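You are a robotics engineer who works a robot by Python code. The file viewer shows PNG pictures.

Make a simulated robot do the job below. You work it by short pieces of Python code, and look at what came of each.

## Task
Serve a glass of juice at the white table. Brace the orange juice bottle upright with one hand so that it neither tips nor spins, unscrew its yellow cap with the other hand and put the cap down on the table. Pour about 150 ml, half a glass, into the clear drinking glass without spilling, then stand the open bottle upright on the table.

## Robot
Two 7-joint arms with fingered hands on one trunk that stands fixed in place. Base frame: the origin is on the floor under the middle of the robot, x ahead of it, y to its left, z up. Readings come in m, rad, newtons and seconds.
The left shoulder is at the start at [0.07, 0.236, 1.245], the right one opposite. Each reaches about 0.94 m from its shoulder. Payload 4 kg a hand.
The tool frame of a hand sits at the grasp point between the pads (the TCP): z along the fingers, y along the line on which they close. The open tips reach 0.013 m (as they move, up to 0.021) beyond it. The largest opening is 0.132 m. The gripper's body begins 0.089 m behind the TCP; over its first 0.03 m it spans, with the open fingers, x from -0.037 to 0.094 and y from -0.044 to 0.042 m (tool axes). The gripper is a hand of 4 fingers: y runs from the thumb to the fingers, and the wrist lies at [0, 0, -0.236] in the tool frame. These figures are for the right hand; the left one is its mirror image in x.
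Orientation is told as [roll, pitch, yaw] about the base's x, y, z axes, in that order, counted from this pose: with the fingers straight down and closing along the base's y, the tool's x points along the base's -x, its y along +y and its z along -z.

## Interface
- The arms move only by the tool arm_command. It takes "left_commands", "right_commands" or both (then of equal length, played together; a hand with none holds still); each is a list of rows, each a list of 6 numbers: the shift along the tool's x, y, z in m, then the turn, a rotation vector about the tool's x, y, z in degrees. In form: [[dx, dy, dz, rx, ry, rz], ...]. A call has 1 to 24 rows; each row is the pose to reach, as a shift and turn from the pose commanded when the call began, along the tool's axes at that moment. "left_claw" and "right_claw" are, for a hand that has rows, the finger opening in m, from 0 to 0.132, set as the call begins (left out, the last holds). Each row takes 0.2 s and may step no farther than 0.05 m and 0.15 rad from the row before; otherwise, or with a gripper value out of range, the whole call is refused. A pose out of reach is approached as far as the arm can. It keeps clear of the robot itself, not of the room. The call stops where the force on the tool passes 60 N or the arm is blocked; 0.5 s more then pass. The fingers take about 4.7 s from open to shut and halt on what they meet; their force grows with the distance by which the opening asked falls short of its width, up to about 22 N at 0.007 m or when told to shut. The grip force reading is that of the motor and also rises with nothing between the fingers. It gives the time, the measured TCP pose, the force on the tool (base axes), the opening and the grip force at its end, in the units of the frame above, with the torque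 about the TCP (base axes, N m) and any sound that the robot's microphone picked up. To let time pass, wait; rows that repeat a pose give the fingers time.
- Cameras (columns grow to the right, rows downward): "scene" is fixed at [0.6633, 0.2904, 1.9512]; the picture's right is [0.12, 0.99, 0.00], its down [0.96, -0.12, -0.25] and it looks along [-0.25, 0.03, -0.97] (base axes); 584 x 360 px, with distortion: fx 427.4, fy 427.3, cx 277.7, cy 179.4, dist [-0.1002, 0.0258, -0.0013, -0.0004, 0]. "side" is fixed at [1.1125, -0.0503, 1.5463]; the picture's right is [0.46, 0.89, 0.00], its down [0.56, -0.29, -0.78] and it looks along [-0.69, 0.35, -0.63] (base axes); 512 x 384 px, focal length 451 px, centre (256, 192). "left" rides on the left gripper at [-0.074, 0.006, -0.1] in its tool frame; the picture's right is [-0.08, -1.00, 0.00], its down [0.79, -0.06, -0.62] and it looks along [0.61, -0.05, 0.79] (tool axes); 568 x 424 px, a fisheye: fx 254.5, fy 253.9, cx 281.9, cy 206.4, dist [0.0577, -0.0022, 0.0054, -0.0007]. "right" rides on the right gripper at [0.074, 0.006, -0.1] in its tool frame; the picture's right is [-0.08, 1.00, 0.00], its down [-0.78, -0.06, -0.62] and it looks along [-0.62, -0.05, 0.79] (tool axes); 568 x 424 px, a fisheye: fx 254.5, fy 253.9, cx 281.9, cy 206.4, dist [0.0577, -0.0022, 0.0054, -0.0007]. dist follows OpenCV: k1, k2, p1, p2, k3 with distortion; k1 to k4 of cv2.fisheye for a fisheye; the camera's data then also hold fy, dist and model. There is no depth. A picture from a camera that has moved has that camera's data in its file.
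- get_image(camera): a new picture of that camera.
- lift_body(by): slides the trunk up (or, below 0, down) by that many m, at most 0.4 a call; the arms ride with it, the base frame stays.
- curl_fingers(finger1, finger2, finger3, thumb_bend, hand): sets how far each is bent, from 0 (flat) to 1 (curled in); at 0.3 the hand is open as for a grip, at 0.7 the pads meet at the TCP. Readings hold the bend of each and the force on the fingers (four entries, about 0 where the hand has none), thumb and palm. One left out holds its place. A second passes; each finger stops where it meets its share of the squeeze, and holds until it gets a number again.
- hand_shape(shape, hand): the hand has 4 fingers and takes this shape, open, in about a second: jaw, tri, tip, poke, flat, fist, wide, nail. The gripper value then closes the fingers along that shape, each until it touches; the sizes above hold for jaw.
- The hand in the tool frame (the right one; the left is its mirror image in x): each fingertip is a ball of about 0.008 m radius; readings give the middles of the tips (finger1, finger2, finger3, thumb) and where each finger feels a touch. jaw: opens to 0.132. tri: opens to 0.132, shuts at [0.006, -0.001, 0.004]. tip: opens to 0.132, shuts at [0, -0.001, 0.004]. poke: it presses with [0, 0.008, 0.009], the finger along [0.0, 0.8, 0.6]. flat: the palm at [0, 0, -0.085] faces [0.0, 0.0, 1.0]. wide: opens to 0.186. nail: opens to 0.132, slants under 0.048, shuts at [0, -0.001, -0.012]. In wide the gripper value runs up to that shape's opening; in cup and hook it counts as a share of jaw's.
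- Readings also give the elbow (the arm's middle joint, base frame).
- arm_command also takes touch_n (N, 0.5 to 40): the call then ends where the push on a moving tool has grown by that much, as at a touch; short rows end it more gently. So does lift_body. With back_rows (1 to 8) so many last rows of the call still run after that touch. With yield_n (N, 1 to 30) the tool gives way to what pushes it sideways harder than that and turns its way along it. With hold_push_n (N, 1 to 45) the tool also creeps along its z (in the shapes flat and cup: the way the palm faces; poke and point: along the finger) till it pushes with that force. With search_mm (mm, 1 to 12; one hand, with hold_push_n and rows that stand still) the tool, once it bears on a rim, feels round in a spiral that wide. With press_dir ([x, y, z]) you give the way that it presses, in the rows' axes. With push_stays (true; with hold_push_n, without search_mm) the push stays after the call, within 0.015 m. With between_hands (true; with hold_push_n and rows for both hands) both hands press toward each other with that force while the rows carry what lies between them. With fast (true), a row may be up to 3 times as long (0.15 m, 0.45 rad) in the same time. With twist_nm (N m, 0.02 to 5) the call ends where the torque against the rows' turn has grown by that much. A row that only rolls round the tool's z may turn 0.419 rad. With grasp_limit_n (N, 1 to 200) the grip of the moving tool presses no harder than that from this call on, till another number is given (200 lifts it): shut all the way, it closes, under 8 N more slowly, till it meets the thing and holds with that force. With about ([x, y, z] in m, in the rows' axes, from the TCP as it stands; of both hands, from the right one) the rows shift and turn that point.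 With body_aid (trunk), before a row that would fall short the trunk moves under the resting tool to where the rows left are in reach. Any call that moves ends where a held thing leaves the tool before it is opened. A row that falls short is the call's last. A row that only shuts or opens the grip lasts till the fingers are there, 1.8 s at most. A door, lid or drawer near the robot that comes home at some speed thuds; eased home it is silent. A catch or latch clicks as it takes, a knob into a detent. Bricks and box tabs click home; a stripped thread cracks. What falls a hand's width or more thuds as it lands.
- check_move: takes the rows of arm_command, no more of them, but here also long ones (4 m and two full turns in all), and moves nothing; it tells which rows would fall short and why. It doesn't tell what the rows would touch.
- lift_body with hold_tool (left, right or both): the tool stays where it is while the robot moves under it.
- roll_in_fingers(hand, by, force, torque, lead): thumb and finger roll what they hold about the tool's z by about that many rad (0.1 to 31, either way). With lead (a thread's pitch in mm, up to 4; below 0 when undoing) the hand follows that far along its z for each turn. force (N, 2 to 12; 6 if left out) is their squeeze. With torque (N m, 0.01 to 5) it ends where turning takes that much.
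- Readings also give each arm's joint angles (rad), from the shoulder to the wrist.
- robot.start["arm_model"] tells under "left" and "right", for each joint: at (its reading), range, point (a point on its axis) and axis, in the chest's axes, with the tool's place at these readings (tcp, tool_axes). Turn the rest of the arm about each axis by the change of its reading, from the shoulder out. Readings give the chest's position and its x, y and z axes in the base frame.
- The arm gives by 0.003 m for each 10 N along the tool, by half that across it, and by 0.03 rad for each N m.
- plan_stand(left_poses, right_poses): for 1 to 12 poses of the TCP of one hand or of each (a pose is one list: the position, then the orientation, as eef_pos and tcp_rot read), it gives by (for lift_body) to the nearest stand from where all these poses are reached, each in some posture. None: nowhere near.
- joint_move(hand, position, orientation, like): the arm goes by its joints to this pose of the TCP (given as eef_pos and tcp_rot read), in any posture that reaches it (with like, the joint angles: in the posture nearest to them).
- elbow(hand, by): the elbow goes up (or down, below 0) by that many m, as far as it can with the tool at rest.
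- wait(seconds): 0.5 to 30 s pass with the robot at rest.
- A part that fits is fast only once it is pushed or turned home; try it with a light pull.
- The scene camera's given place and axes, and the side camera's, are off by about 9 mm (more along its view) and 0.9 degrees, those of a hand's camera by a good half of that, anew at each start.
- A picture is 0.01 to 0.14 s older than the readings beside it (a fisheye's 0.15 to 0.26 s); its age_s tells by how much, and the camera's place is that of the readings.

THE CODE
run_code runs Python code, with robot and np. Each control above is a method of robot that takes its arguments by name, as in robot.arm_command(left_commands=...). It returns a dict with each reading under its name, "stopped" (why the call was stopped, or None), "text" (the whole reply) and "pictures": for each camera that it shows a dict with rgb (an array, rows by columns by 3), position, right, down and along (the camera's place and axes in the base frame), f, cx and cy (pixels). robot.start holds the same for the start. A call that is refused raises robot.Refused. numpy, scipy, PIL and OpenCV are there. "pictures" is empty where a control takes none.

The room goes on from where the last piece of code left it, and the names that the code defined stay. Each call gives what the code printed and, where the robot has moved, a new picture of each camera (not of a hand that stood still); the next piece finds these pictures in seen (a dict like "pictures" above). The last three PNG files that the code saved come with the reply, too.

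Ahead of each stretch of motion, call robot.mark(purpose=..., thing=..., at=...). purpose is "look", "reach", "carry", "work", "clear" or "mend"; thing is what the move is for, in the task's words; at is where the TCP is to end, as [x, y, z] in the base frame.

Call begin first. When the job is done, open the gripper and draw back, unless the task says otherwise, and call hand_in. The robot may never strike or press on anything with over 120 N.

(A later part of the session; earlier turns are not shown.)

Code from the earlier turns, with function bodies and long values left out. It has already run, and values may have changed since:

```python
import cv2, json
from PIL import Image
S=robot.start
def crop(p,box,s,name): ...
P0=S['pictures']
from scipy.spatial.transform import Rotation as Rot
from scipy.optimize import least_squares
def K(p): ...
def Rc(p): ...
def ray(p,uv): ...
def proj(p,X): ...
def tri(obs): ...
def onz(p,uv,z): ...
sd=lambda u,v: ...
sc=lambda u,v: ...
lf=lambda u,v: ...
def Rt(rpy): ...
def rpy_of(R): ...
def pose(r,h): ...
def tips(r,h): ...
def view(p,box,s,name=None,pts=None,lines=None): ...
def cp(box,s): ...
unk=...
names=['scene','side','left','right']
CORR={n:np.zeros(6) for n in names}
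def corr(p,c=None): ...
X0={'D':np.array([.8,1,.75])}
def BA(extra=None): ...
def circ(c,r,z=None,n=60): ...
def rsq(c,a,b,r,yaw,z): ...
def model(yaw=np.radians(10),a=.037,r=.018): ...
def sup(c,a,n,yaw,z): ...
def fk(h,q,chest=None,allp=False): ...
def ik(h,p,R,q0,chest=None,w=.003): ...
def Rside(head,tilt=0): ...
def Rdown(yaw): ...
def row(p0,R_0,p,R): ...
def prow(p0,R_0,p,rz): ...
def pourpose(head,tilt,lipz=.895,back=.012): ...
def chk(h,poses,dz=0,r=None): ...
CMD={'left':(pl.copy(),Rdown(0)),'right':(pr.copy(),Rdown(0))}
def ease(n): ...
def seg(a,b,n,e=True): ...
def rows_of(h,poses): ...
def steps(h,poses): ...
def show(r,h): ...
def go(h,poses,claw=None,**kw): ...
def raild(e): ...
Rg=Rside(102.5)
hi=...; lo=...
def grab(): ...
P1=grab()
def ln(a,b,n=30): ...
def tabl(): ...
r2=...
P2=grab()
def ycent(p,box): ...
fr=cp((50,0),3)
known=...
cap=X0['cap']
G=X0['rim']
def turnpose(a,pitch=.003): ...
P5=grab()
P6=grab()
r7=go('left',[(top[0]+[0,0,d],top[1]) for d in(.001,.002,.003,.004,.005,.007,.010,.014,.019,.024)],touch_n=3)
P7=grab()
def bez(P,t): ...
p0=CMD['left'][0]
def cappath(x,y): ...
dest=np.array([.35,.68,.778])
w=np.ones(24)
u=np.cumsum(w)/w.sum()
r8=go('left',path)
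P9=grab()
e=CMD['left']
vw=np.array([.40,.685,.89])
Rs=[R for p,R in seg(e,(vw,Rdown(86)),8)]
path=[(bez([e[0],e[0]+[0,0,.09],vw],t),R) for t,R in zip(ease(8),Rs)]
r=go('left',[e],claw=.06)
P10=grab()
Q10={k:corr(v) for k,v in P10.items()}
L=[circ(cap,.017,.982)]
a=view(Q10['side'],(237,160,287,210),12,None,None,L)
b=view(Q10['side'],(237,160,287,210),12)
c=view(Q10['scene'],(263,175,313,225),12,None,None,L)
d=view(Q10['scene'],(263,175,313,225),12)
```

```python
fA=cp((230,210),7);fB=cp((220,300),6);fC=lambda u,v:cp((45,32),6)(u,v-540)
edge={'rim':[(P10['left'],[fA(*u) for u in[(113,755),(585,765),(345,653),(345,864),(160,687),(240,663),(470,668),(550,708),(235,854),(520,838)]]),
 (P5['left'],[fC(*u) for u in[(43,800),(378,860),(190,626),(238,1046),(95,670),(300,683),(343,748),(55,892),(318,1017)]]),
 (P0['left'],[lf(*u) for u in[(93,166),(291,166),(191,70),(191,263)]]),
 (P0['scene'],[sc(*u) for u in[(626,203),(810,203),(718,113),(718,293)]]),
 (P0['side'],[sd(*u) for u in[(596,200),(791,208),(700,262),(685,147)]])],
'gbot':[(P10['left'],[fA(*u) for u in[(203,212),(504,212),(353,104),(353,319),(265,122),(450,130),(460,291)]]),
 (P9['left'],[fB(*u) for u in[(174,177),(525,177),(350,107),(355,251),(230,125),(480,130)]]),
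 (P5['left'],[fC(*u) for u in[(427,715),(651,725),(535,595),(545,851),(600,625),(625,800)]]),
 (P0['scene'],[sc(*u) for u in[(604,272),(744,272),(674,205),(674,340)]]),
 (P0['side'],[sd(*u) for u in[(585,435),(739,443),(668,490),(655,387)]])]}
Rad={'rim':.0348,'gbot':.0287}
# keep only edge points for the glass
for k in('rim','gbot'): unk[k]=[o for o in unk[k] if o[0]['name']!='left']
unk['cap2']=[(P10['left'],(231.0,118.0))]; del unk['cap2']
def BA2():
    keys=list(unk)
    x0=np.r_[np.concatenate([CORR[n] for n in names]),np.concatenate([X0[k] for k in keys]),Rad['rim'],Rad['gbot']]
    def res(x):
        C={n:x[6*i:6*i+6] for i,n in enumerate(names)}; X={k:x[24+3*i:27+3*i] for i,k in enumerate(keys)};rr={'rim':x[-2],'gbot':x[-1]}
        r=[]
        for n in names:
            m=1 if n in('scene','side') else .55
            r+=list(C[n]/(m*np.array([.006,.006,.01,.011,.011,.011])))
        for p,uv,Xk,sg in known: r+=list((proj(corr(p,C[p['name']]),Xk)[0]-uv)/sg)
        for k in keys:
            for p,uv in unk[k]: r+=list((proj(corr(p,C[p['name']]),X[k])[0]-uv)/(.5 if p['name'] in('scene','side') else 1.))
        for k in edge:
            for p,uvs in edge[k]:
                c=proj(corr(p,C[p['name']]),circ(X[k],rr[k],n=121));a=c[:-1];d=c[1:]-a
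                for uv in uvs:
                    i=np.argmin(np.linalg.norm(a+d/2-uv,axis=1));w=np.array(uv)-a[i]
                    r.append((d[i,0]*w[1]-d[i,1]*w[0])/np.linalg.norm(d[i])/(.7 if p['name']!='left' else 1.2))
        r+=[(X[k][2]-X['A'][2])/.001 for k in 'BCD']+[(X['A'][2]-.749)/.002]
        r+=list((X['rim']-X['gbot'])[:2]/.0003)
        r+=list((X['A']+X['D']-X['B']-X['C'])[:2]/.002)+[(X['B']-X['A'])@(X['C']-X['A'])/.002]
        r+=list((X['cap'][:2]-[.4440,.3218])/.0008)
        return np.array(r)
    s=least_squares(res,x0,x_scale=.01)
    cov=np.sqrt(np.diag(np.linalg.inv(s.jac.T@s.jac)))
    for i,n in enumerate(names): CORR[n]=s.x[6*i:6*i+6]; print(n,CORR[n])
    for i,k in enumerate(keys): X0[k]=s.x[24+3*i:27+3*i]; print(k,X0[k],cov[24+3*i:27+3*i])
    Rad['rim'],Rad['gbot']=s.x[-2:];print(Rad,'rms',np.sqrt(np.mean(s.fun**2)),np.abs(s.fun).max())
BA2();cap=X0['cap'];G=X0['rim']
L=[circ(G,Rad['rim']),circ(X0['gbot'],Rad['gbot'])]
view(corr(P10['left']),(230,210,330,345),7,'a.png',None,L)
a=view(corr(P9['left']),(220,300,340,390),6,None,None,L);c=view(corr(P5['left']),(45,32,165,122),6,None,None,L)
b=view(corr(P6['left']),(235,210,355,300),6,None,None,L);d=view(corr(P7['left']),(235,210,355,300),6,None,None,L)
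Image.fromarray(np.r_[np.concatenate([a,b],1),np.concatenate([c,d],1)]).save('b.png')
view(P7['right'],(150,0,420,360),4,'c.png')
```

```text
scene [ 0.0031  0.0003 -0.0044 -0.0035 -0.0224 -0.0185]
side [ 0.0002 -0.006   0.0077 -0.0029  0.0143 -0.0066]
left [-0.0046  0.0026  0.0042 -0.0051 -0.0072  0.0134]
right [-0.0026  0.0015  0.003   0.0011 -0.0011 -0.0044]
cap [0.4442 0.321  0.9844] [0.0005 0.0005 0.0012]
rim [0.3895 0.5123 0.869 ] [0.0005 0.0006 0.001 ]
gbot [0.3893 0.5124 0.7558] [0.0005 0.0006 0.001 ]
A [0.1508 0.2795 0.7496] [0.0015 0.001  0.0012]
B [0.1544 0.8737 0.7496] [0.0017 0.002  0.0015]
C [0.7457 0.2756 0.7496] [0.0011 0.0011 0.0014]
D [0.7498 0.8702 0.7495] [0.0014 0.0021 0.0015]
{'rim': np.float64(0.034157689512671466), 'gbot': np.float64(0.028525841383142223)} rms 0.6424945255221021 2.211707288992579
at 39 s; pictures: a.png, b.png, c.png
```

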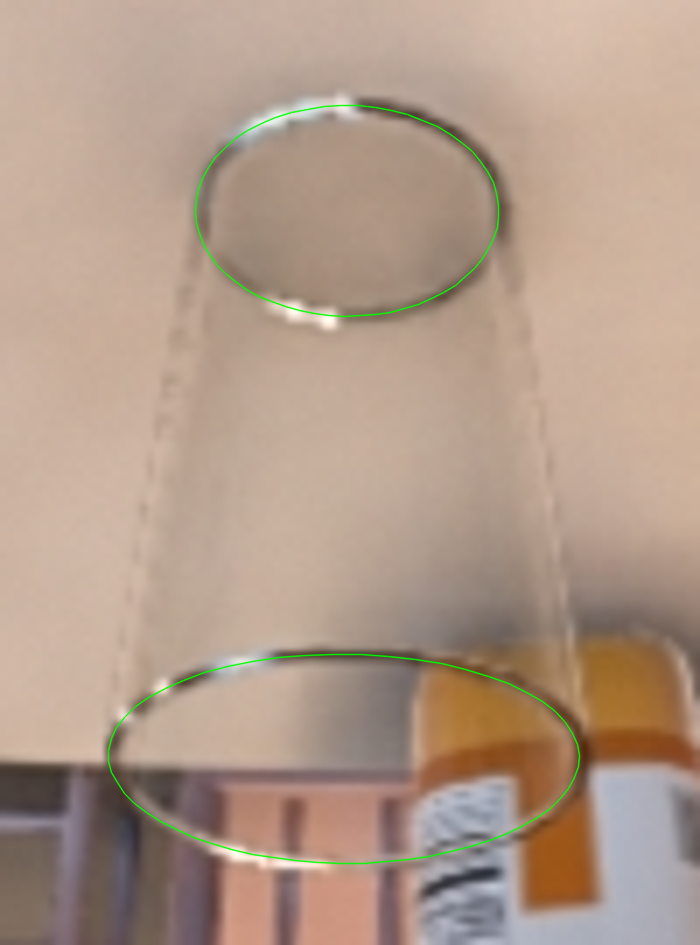

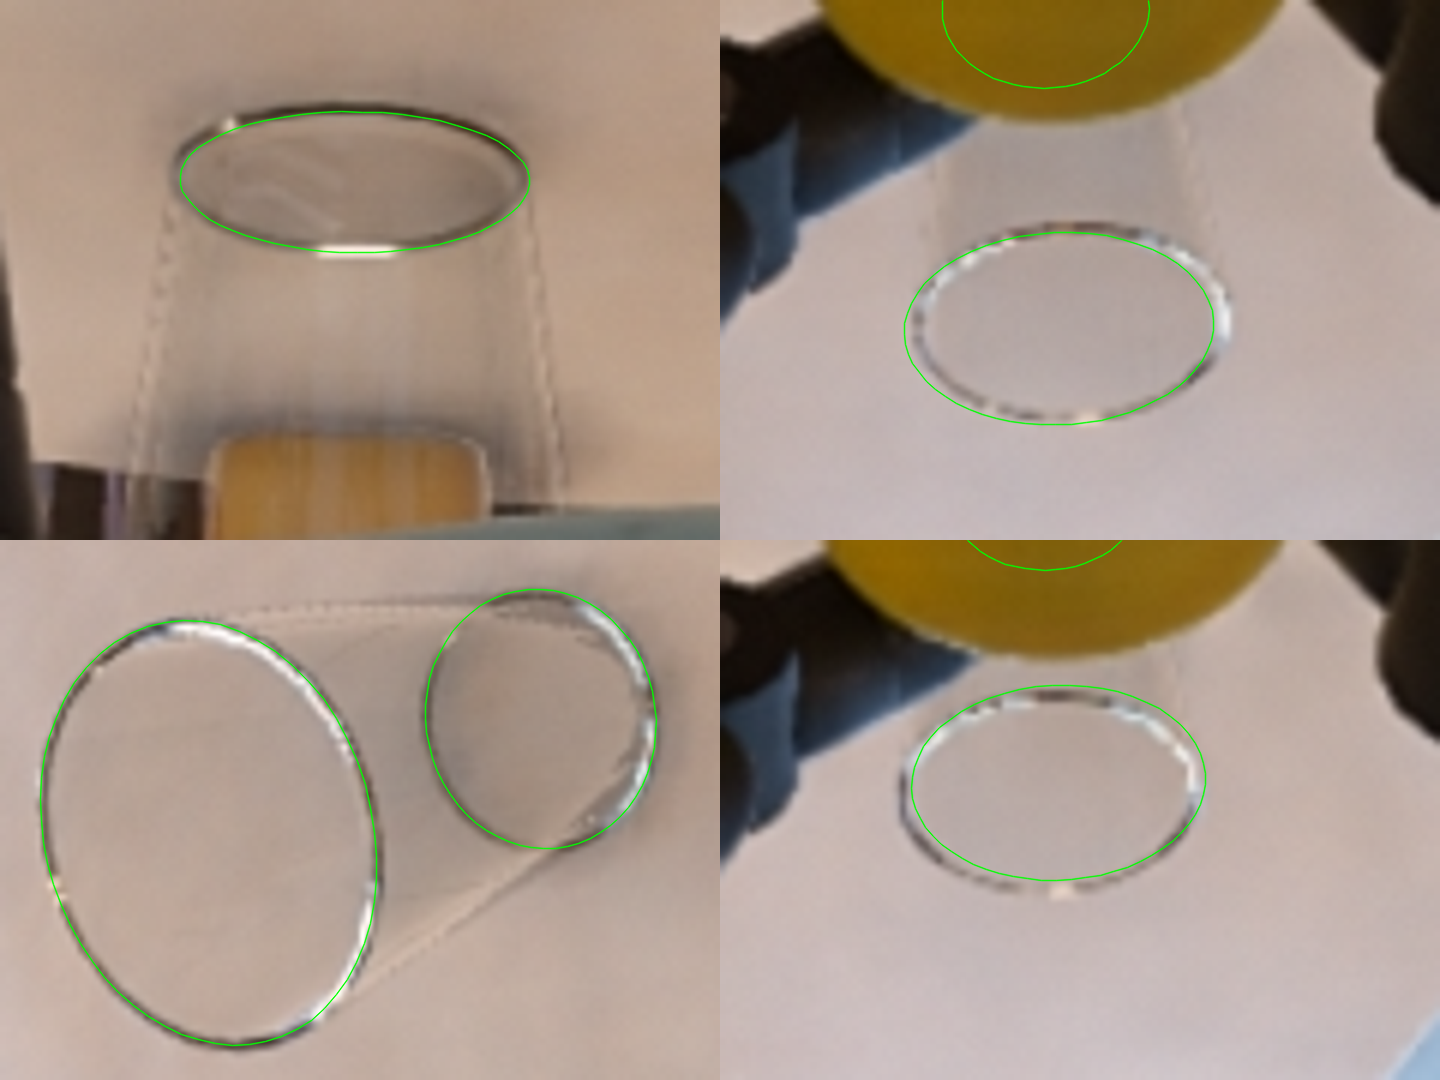

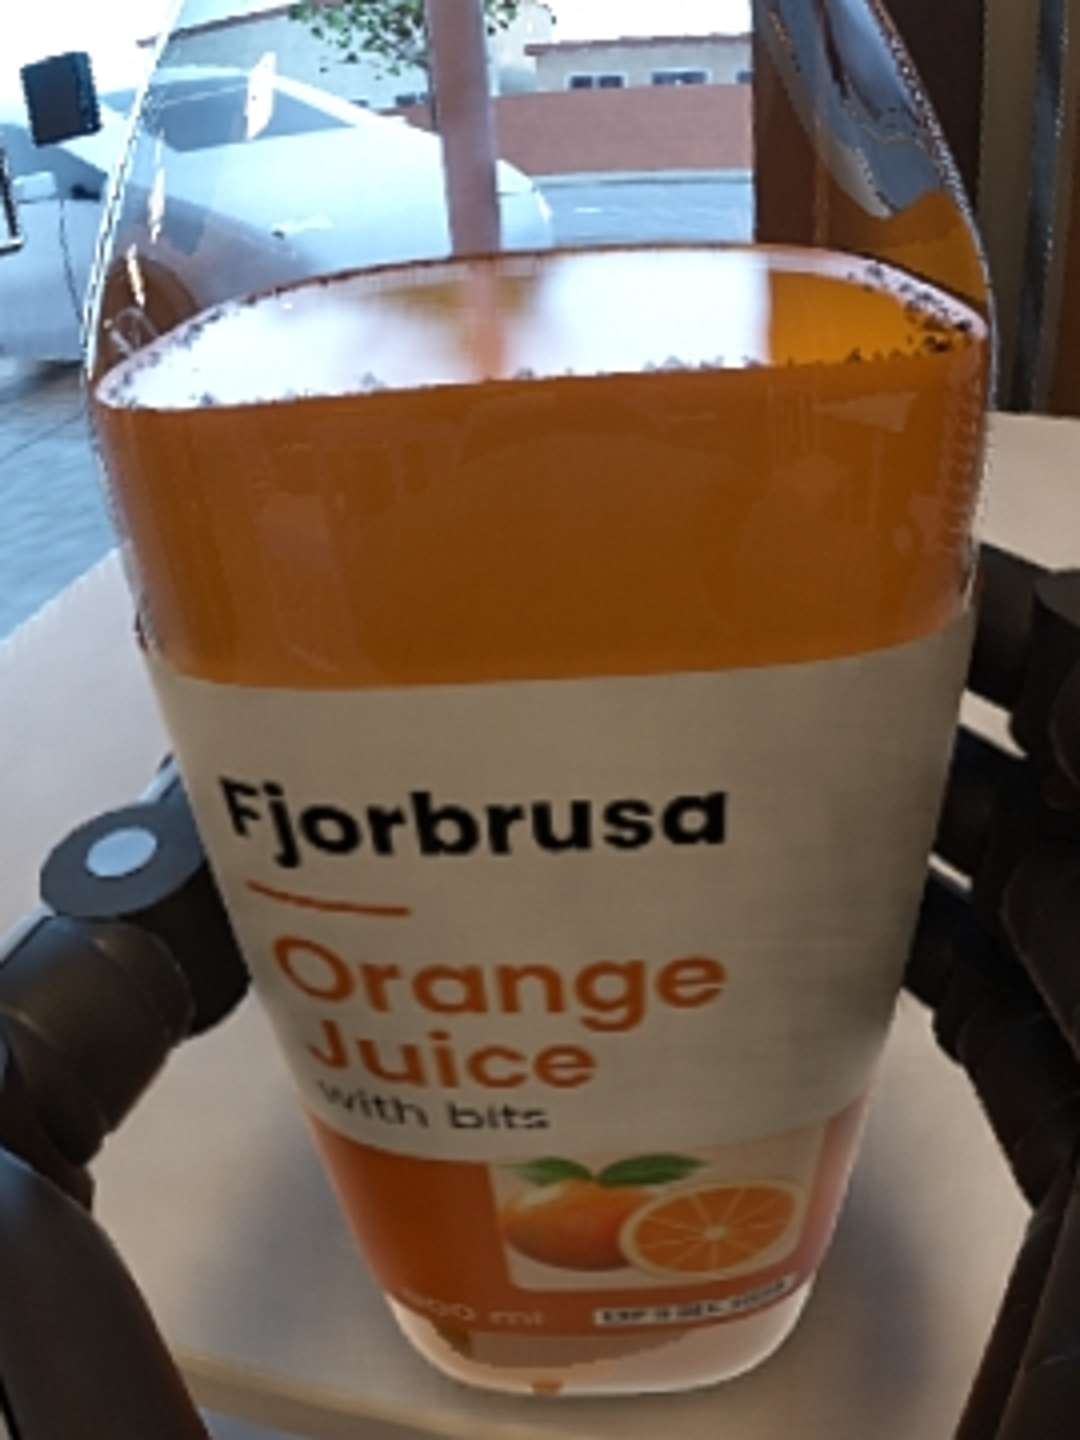

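```python
q1=corr(P1['right']);n_=Rg[:,2]
for a,b in[((525,260),(892,245)),((535,195),(872,180)),((570,95),(828,85)),((600,3),(797,0))]:
    X=[]
    for u_ in(a,b):
        o,d=ray(q1,fr(*u_));X.append(o+d*((cap-o)@n_)/(d@n_))
    print(round((X[0][2]+X[1][2])/2-.7496,4),round(np.linalg.norm((X[0]-X[1])[:2])/2,4))
hs=[0,.004,.012,.148,.156,.166,.181,.195,.207,.232];aa=np.array([.028,.033,.036,.036,.0352,.0325,.0262,.0205,.0165,.0165]);nn=[4,4,4,4,3.8,3.4,2.8,2.3,2,2]
g=np.arange(-.0365,.037,.001);Hh=np.arange(.0015,.232,.001);XX,YY,HH=np.meshgrid(g,g,Hh,indexing='ij')
A_=np.interp(HH,hs,aa)-.001;N_=np.interp(HH,hs,nn);ins=(np.abs(XX)/A_)**N_+(np.abs(YY)/A_)**N_<=1
vy,vh=YY[ins],HH[ins];V0=(vh<.904-.7496).sum()/1000;print('cap',ins.sum()/1000,'V0',V0)
def keep(t):
    t=np.radians(t);return ((vh*np.cos(t)+vy*np.sin(t))<(.232*np.cos(t)-.0155*np.sin(t))).sum()/1000
print([(t,round(V0-keep(t))) for t in range(50,84,2)])
def Vg(z):
    h=z-.7558;r0=.0272;r=r0+.0513*h;return np.pi*h*(r0*r0+r0*r+r*r)/3*1e6
print([(z,round(Vg(z))) for z in(.80,.81,.814,.82,.869)])
for p,hd in[([.49,.40,.88],75),([.485,.41,.88],70),([.48,.42,.88],65),([.49,.42,.88],65),([.49,.41,.88],62)]:
    p=np.array(p);R=Rside(hd)
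    print(p,hd,robot.check_move(right_commands=rows_of('right',[(CMD['right'][0]+[0,0,.02],Rg)]+seg((CMD['right'][0]+[0,0,.02],Rg),(p,R),10)))['text'].split('\n')[0][:150])
    ch=np.array(S['chest position'])+[0,0,-.18];ds=[]
    for q3 in np.linspace(-2.3,-.3,9):
        q0=np.array([.9,-.1,q3,1.2,0,0,2.])
        def r_(qq):
            P,RR=fk('right',qq,ch);return np.r_[P-p,.3*Rot.from_matrix(RR@R.T).as_rotvec(),qq[2]-q3]
        s=least_squares(r_,q0,bounds=(lo,hi));el=fk('right',s.x,ch,True)[2][3];ds.append(round(raild(el),3))
    print('    ',min(ds))
```

```text
0.1507 0.0395
0.1647 0.0351
0.1845 0.0257
0.2021 0.019
cap 834.164 V0 688.688
[(50, -131), (52, -129), (54, -126), (56, -122), (58, -116), (60, -109), (62, -100), (64, -88), (66, -75), (68, -59), (70, -39), (72, -15), (74, 16), (76, 56), (78, 110), (80, 172), (82, 235)]
[(0.8, 112), (0.81, 139), (0.814, 151), (0.82, 168), (0.869, 323)]
[0.49 0.4  0.88] 75 every row is in reach
     0.103
[0.485 0.41  0.88 ] 70 every row is in reach
     0.117
[0.48 0.42 0.88] 65 every row is in reach
     0.134
[0.49 0.42 0.88] 65 every row is in reach
     0.135
[0.49 0.41 0.88] 62 every row is in reach
     0.131
at 39 s; pictures: scene, side
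```

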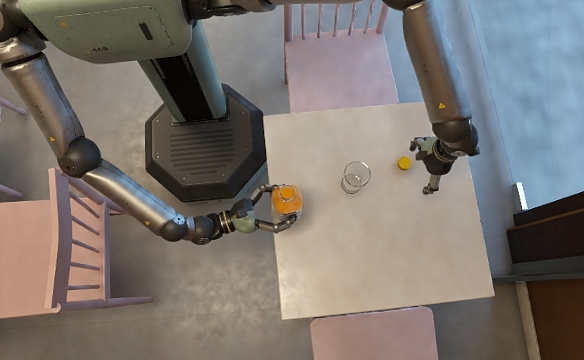

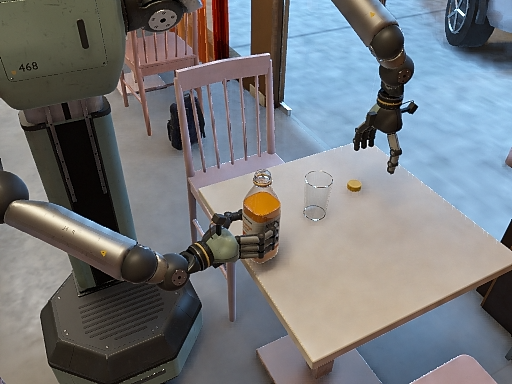

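```python
e=CMD['right'];HEAD=62
pcar=np.array([.49,.425,.88]);Rcar=Rside(HEAD)
rv=Rot.from_matrix(e[1].T@Rcar).as_rotvec()
path=[]
for t in ease(16):
    u_=3*t*t*(1-t)*.5+t**3
    path.append((bez([e[0],e[0]+[0,0,.04],(e[0]+pcar)/2*[1,1,0]+[0,0,.882],pcar],t),e[1]@Rot.from_rotvec(rv*u_).as_matrix()))
print(steps('right',path))
c=robot.check_move(right_commands=rows_of('right',path))['text'];print(c)
if c.startswith('every'):
    robot.mark(purpose='carry',thing='orange juice bottle',at=[float(v) for v in pcar])
    r11=go('right',path);show(r11,'right');print(np.degrees(Rot.from_matrix(Rcar.T@pose(r11,'right')[1]).as_rotvec()))
```

```text
(np.float64(0.012196670576820265), 0.07657861078430413)
right hand would fall short: row 16 (row 16: the arm would meet the robot's body; short by 0.005 m and 0.017 rad; the last pose is in reach with the trunk moved by -0.15 m; with body_aid the robot looks for a place from which the rows are in reach)
right fingertips at the last pose, as now bent (base frame): [[0.53, 0.408, 0.903], [0.53, 0.408, 0.88], [0.53, 0.408, 0.857], [0.454, 0.445, 0.88]]
at 39 s; pictures: scene, side
```

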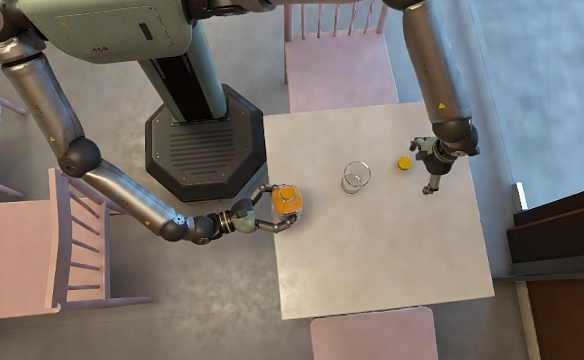

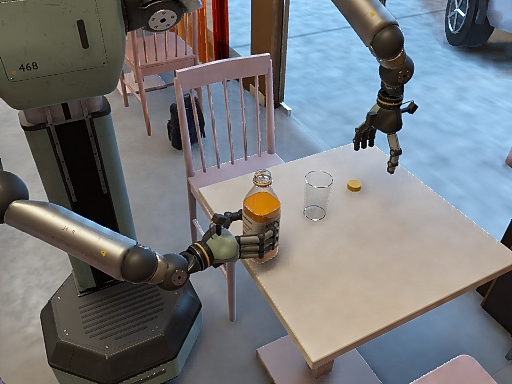

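```python
pcar=np.array([.488,.408,.88]);Rcar=Rside(66)
rv=Rot.from_matrix(e[1].T@Rcar).as_rotvec()
path=[]
for t in ease(16):
    u_=3*t*t*(1-t)*.5+t**3
    path.append((bez([e[0],e[0]+[0,0,.04],(e[0]+pcar)/2*[1,1,0]+[0,0,.882],pcar],t),e[1]@Rot.from_rotvec(rv*u_).as_matrix()))
c=robot.check_move(right_commands=rows_of('right',path))['text'];print(c)
if c.startswith('every'):
    robot.mark(purpose='carry',thing='orange juice bottle',at=[float(v) for v in pcar])
    r11=go('right',path);show(r11,'right');print(np.degrees(Rot.from_matrix(Rcar.T@pose(r11,'right')[1]).as_rotvec()))
```

```text
every row is in reach
right fingertips at the last pose, as now bent (base frame): [[0.529, 0.394, 0.903], [0.529, 0.394, 0.88], [0.529, 0.394, 0.857], [0.45, 0.426, 0.88]]
t 44.1 stopped None
   right_eef_pos: [0.4876, 0.4065, 0.8801]
   right_tcp_rot: [-1.465, 1.568, 2.825]
   right_ft_force: [-0.4, 0.1, -9.0]
   right_ft_torque: [-0.01, -0.01, 0.01]
   right_grip_width: 0.0666
   right_gripper_force: 22.2
   right_shape: jaw
   right_bend: [0.49, 0.49, 0.49, 0.5]
   right_finger forces: [6.9, 6.9, 7.0, 0.0, 20.8, 0.1]
   right_fingertips: [[0.0232, 0.0425, 0.005], [-0.0004, 0.0415, 0.0059], [-0.0232, 0.0412, 0.0053], [0.0005, -0.0423, 0.0033]]
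   right_touch: [[0.023, 0.0373, 0.0052], [0.0, 0.0377, 0.0054], [-0.0233, 0.0375, 0.0052], [-0.0001, -0.0358, 0.0028]]
   right_joint angles: [0.621, -0.197, -1.489, 1.047, 0.269, 0.084, 2.222]
   right_elbow: [0.2653, -0.1367, 0.9719]
   right joints allow a turn about the tool's z of: [0.175, -2.443]
   chest position: [0.0047, 0.0048, 1.2439]
[-0.2011 -0.0166  0.1594]
at 44 s; pictures: scene, right, side
```

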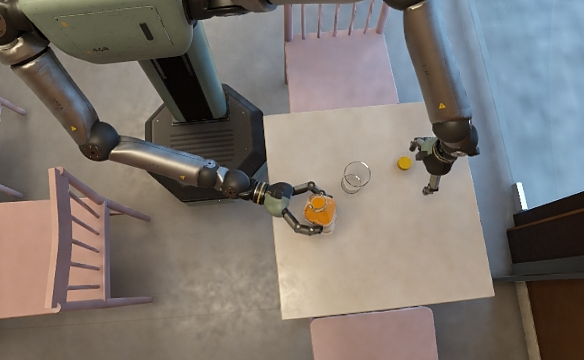

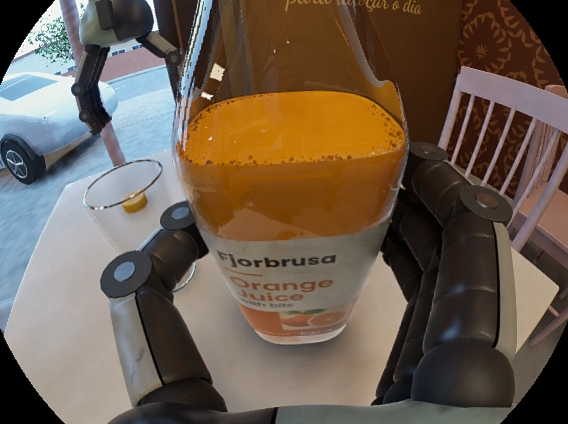

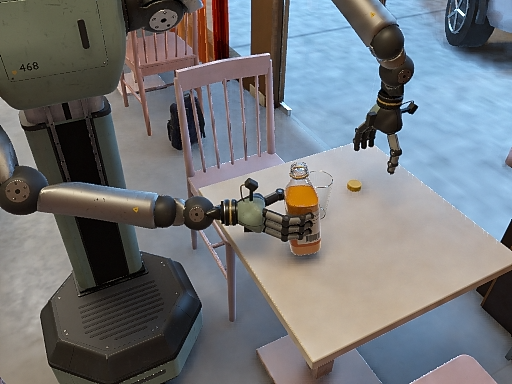

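```python
P11=grab()
def pic(n):
    r=robot.get_image(camera=n);v=dict(r['pictures'][n]);v['name']=n;return v,r
pn,rr=pic('right');print(rr['text'][:600])
def toolcam(h='right'):
    q=corr(P2['right']);p,R=pose(r2,'right');o=dict(q);o['position']=R.T@(q['position']-p)
    for k in('right','down','along'): o[k]=R.T@q[k]
    return o
TC=toolcam()
def labeltop(p,cols=(265,290,315)):
    h=cv2.cvtColor(np.array(p['rgb']).astype(np.uint8),cv2.COLOR_RGB2HSV)[...,1].astype(float);out=[]
    for c in cols:
        s=h[:,c-2:c+3].mean(1)
        for v in range(140,340):
            if s[v-6:v-1].min()>170 and s[v+1:v+5].max()<130:
                o,d=ray(TC,(c,v+.5));out.append((v,round(float((o+d*(-.035-o[2])/d[2])[0]),4)));break
    return out
for p in(P2['right'],P7['right'],P11['right'],pn): print(labeltop(p))
view(pn,(50,0,520,400),3,'a.png');view(P11['side'],(230,140,370,280),7,'b.png')
```

```text
taken
[(171, 0.0328), (169, 0.0329), (168, 0.0328)]
[(170, 0.0331), (169, 0.0329), (168, 0.0328)]
[(240, 0.0041), (239, 0.004)]
[(240, 0.0041), (239, 0.004)]
at 44 s; pictures: a.png, b.png
```

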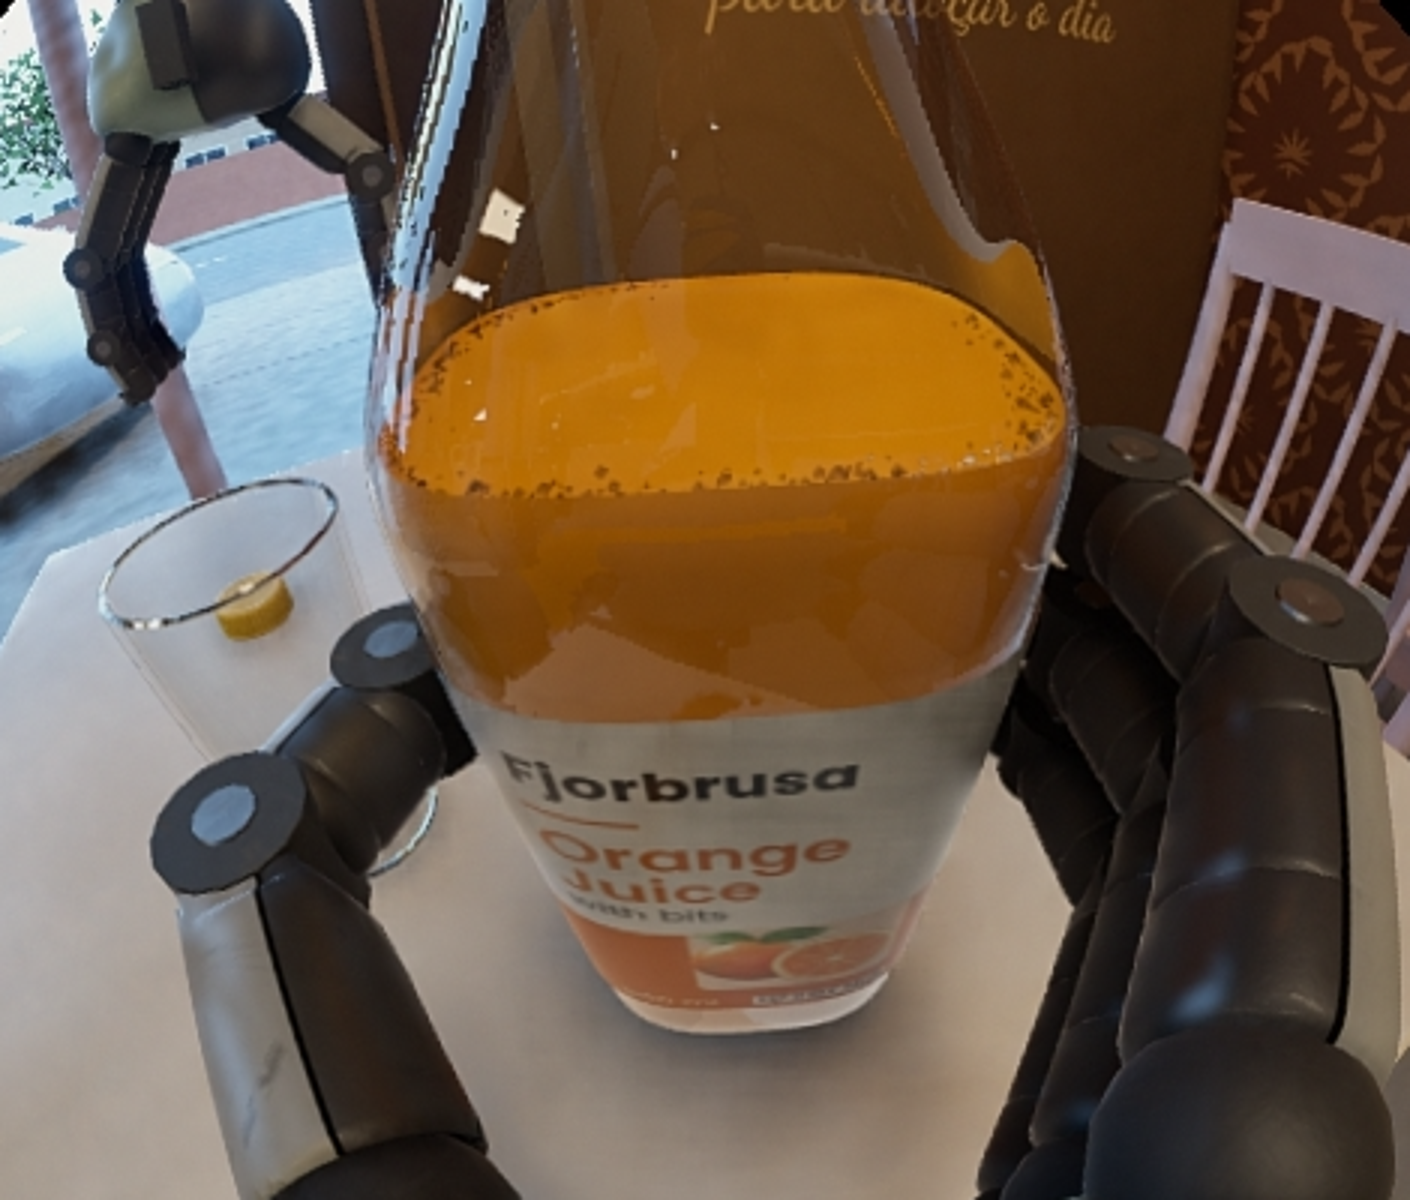

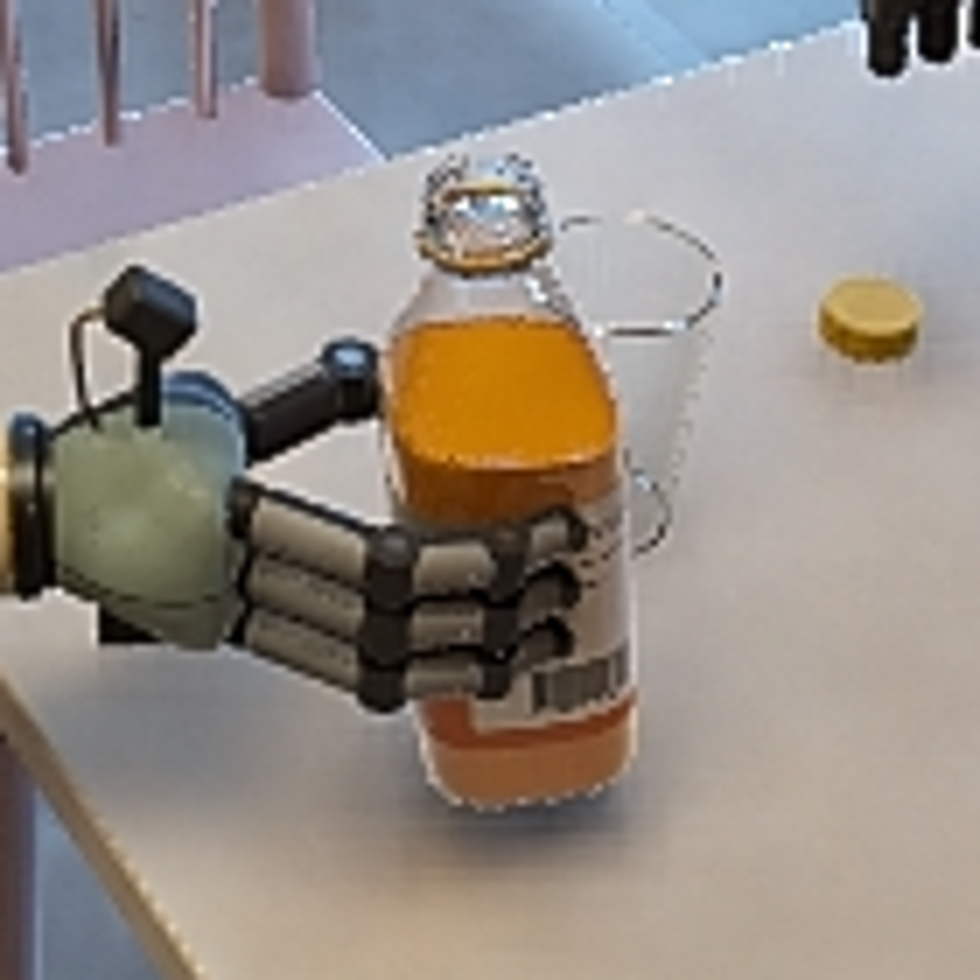

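```python
Q11={k:corr(v) for k,v in P11.items()}
p11,R11=pose(r11,'right')
m,e_=tri([(Q11['side'],cp((230,140),7)(484,190)),(Q11['scene'],(318.3,202))]);print('mouth',m,e_,R11.T@(m-p11))
# label points on the bottle, from the picture before the lift
p7,R7=pose(r7,'right');b0=R7.T@(np.array([cap[0],cap[1],p7[2]])-p7);print('axis in tool',b0)
def onbottle(uv):
    o,d=ray(TC,uv)
    for t in np.arange(.03,.3,.0001):
        X=o+d*t
        if (abs(X[1]-b0[1])/.0365)**4+(abs(X[2]-b0[2])/.0365)**4<=1: return X
fo=cp((150,0),4);fn=cp((50,0),3)
old=[(222,781),(724,838),(248,884),(410,913),(722,975),(492,1162),(718,1233),(596,1312),(795,1282),(548,1120)]
new=[(500,755),(856,786),(520,808),(638,828),(848,850),(690,936),(828,958),(753,997),(886,975),(727,917)]
LP=np.array([onbottle(fo(*u)) for u in old]);print(LP)
def r_(x):
    R=Rot.from_rotvec(x[3:]).as_matrix()
    return np.r_[(proj(TC,LP@R.T+x[:3])-np.array([fn(*u) for u in new])).ravel(),(R@(b0+[.982-.8463,0,0])+x[:3]-R11.T@(m-p11))/.003]
s=least_squares(r_,np.zeros(6),x_scale=.01);print(s.x[:3],np.degrees(s.x[3:]),s.fun.round(1))
BP=s.x.copy()
def bottle_lines(p,R,x):
    Rb=Rot.from_rotvec(x[3:]).as_matrix();L=[]
    for h,a,n in[(.005,.034,4),(.033,.0365,4),(.13,.0365,4),(.232,.017,2)]:
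        c=sup([0,0],a,n,0,0);X=np.c_[np.full(len(c),h+.7496-.8463),c[:,0],c[:,1]]+b0;L.append((X@Rb.T+x[:3])@R.T+p)
    return L
L=bottle_lines(p11,R11,BP);print('lowest',L[0][:,2].min())
view(Q11['side'],(230,140,370,280),7,'b.png',None,L);view(Q11['scene'],(260,150,380,250),8,'a.png',None,L)
pl_,_=pic('left');view(corr(pl_),(220,220,420,400),5,'c.png',None,L)
```

```text
mouth [0.4816 0.387  1.0041] [0.0009 0.0009] [ 0.124   0.0022 -0.0202]
axis in tool [0.     0.0003 0.0014]
Traceback (most recent call last):
  File "code33", line 15, in <module>
    LP=np.array([onbottle(fo(*u)) for u in old]);print(LP)
ValueError: setting an array element with a sequence. The requested array has an inhomogeneous shape after 1 dimensions. The detected shape was (10,) + inhomogeneous part.
at 44 s; pictures: none, as the robot has not moved
```

```python
pairs=[(onbottle(fo(*u)),fn(*v)) for u,v in zip(old,new)];pairs=[p for p in pairs if p[0] is not None]
LP=np.array([p[0] for p in pairs]);UV=np.array([p[1] for p in pairs]);print(LP)
def r_(x):
    R=Rot.from_rotvec(x[3:]).as_matrix()
    return np.r_[(proj(TC,LP@R.T+x[:3])-UV).ravel(),(R@(b0+[.982-.8463,0,0])+x[:3]-R11.T@(m-p11))/.003]
s=least_squares(r_,np.zeros(6),x_scale=.01);print(s.x[:3],np.degrees(s.x[3:]),s.fun.round(1))
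BP=s.x.copy()
def bottle_lines(p,R,x):
    Rb=Rot.from_rotvec(x[3:]).as_matrix();L=[]
    for h,a,n in[(.005,.034,4),(.033,.0365,4),(.13,.0365,4),(.232,.017,2)]:
        c=sup([0,0],a,n,0,0);X=np.c_[np.full(len(c),h+.7496-.8463),c[:,0],c[:,1]]+b0;L.append((X@Rb.T+x[:3])@R.T+p)
    return L
L=bottle_lines(p11,R11,BP);print('lowest',L[0][:,2].min())
view(Q11['side'],(230,140,370,280),7,'b.png',None,L);view(Q11['scene'],(260,150,380,250),8,'a.png',None,L)
pl_,_=pic('left');view(corr(pl_),(220,220,420,400),5,'c.png',None,L)
```

```text
[[ 0.0245 -0.0245 -0.0329]
 [ 0.017   0.0165 -0.0347]
 [ 0.013  -0.0252 -0.0327]
 [ 0.0107 -0.0105 -0.035 ]
 [ 0.0005  0.0172 -0.0346]
 [-0.0283 -0.0072 -0.035 ]
 [-0.0489  0.0198 -0.0343]
 [-0.0692  0.0036 -0.0351]
 [-0.0204 -0.0004 -0.0351]]
[-0.0132  0.0006 -0.0055] [1.2464 8.1904 0.6106] [ 0.7  1.   0.   0.1  0.2 -0.6 -0.4 -0.3  0.  -0.8 -1.4 -0.2  2.3  0.5 -0.8  0.4 -0.6 -0.2 -0.9  0.1 -1.1]
lowest 0.7713275234277506
at 44 s; pictures: b.png, a.png, c.png
```

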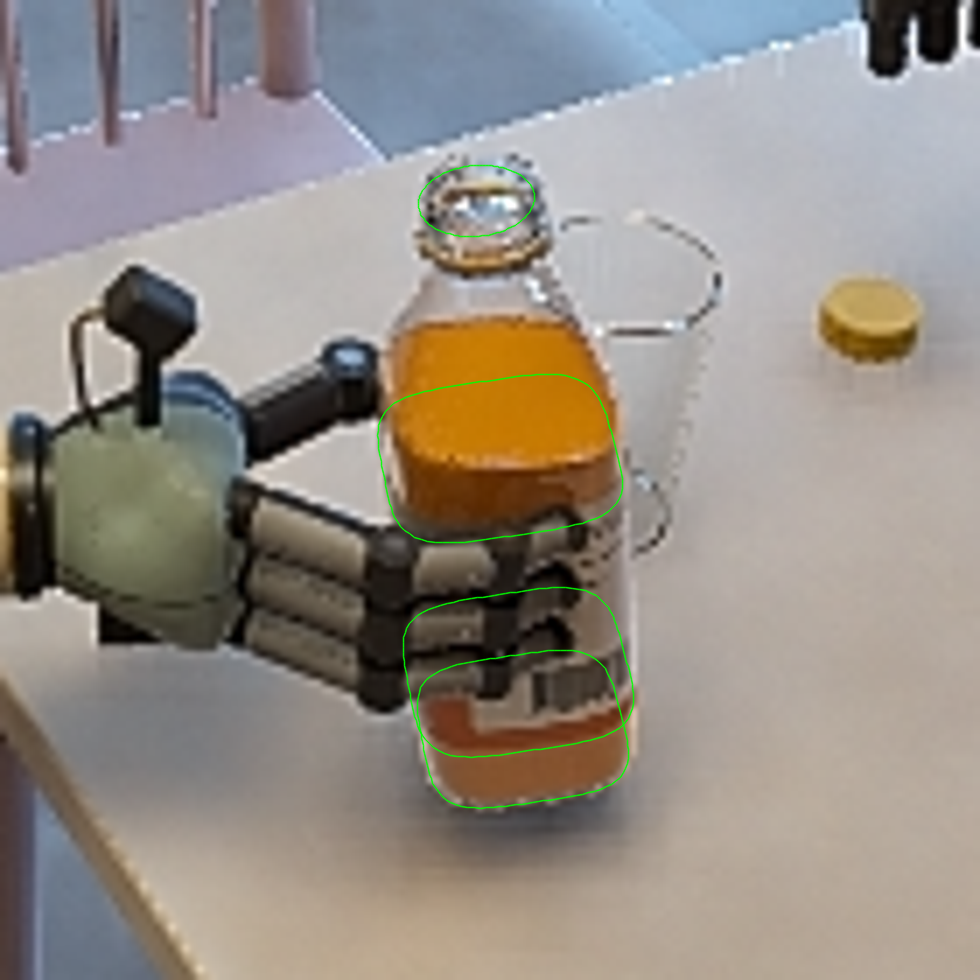

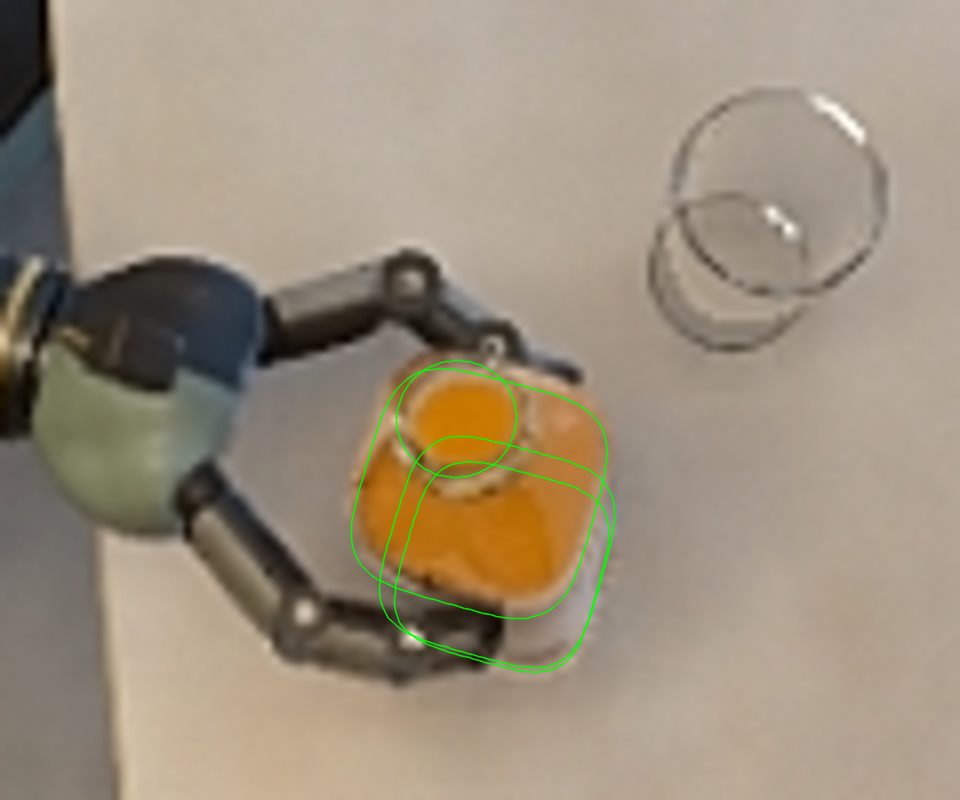

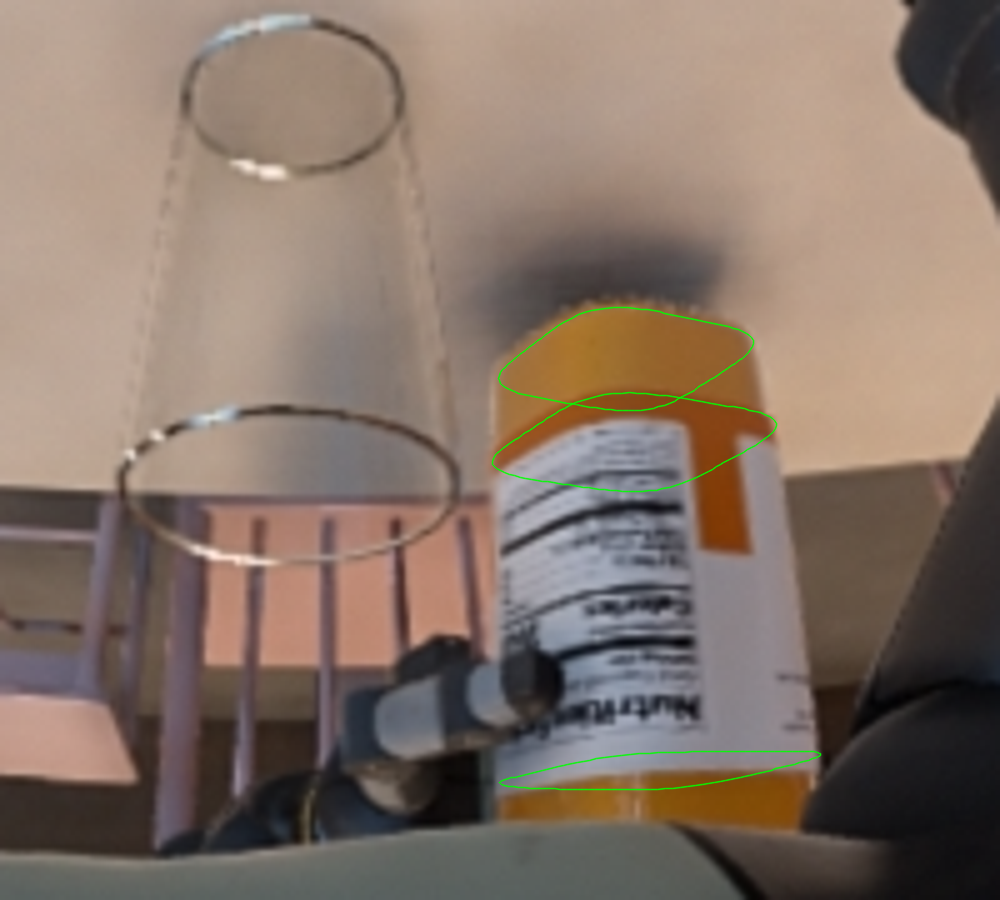

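```python
r12=robot.wait(seconds=1.0);show(r12,'right')
pn2,_=pic('right');print(labeltop(pn),labeltop(pn2))
def flow(a,b,box=(215,245,345,330)):
    ga=cv2.cvtColor(np.array(a['rgb']).astype(np.uint8),cv2.COLOR_RGB2GRAY);gb=cv2.cvtColor(np.array(b['rgb']).astype(np.uint8),cv2.COLOR_RGB2GRAY)
    mk=np.zeros_like(ga);mk[box[1]:box[3],box[0]:box[2]]=255
    p=cv2.goodFeaturesToTrack(ga,40,.05,5,mask=mk);q,st,_=cv2.calcOpticalFlowPyrLK(ga,gb,p,None)
    return np.median((q-p)[st[:,0]==1,0],axis=0)
print(flow(P11['right'],pn),flow(pn,pn2))
```

```text
t 45.1 stopped None
   right_eef_pos: [0.4876, 0.4064, 0.8798]
   right_tcp_rot: [-1.383, 1.569, 2.908]
   right_ft_force: [0.3, -1.1, -9.5]
   right_mean force: [-0.1, -0.05, -9.26]
   right_ft_torque: [-0.01, 0.02, 0.02]
   right_grip_width: 0.0666
   right_gripper_force: 22.3
   right_shape: jaw
   right_bend: [0.49, 0.49, 0.49, 0.5]
   right_finger forces: [6.9, 6.9, 7.1, 0.0, 20.7, 0.0]
   right_fingertips: [[0.0232, 0.0425, 0.005], [-0.0004, 0.0415, 0.0059], [-0.0232, 0.0412, 0.0053], [0.0005, -0.0423, 0.0033]]
   right_touch: [[0.0231, 0.0374, 0.0046], [0.0005, 0.0359, 0.005], [-0.0234, 0.0371, 0.0056], [-0.0001, -0.0357, 0.0034]]
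   right_joint angles: [0.621, -0.197, -1.489, 1.045, 0.269, 0.084, 2.222]
   right_elbow: [0.2653, -0.1367, 0.9719]
   chest position: [0.0047, 0.0048, 1.2439]
[(240, 0.0041), (239, 0.004)] [(240, 0.0041), (239, 0.004)]
[-0.0056 -0.0003] [ 0.0003 -0.0234]
at 45 s; pictures: scene, right, side
```

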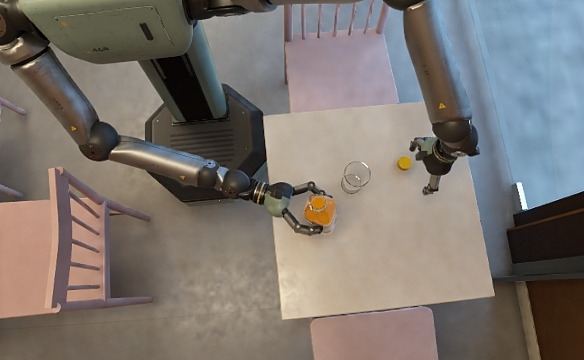

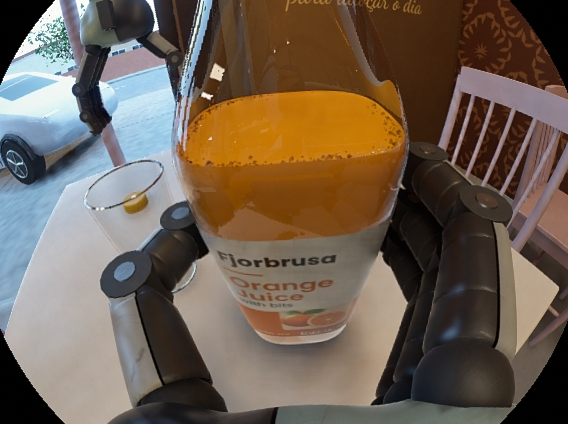

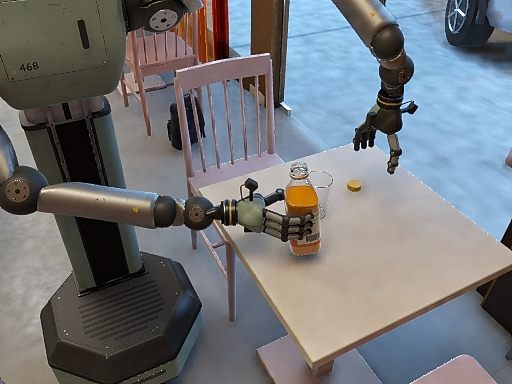

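```python
e=CMD['right'];p40=np.array([.496,.412,.888])
full=seg(e,(p40,Rside(64,40)),20)
c=robot.check_move(right_commands=rows_of('right',full))['text'];print(c)
print([round(bottle_lines(p,R,BP)[0][:,2].min()-.005,3) for p,R in full])
if c.startswith('every'):
    robot.mark(purpose='carry',thing='orange juice bottle',at=[.512,.455,.885])
    mid=seg(e,full[-1],2,False)[0]
    r=go('right',seg(e,mid,10));pa,_=pic('right');d=flow(pn2,pa);print('slip px',d,r['right_finger forces'],r['right_ft_force'],r['stopped'])
    if np.abs(d).max()<3 and not r['stopped']:
        r=go('right',seg(mid,full[-1],9));pb,_=pic('right');print('slip px',flow(pn2,pb))
    r13=r;show(r,'right')
```

```text
every row is in reach
right fingertips at the last pose, as now bent (base frame): [[0.513, 0.407, 0.933], [0.527, 0.401, 0.915], [0.54, 0.395, 0.898], [0.468, 0.427, 0.861]]
[np.float64(0.766), np.float64(0.766), np.float64(0.766), np.float64(0.766), np.float64(0.766), np.float64(0.766), np.float64(0.766), np.float64(0.767), np.float64(0.767), np.float64(0.768), np.float64(0.769), np.float64(0.77), np.float64(0.771), np.float64(0.773), np.float64(0.774), np.float64(0.776), np.float64(0.777), np.float64(0.779), np.float64(0.78), np.float64(0.78)]
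slip px [-0.6931 -0.1066] [6.6, 6.7, 6.7, 0.1, 23.1, 0.1] [-0.6, 0.3, -8.7] None
slip px [-150.9373    8.3271]
t 49.7 stopped None
   right_eef_pos: [0.4976, 0.4111, 0.8886]
   right_tcp_rot: [1.561, 0.875, -0.466]
   right_ft_force: [-0.2, -0.3, -8.9]
   right_ft_torque: [0.04, 0.13, 0.0]
   right_grip_width: 0.0663
   right_gripper_force: 21.9
   right_shape: jaw
   right_bend: [0.5, 0.5, 0.5, 0.5]
   right_finger forces: [6.4, 6.5, 6.4, 0.0, 25.0, 0.0]
   right_fingertips: [[0.0232, 0.0425, 0.005], [-0.0004, 0.0415, 0.0059], [-0.0232, 0.0412, 0.0053], [-0.0002, -0.0434, 0.0032]]
   right_touch: [[0.0223, 0.0365, 0.0046], [-0.0005, 0.0357, 0.0049], [-0.0237, 0.0354, 0.0055], [-0.0008, -0.037, 0.0029]]
   right_joint angles: [0.766, -0.223, -1.731, 1.018, 0.461, -0.031, 1.772]
   right_elbow: [0.2979, -0.1303, 1.001]
   right joints allow a turn about the tool's z of: [0.524, -1.745]
   chest position: [0.0048, 0.0048, 1.2437]
at 50 s; pictures: scene, right, side
```

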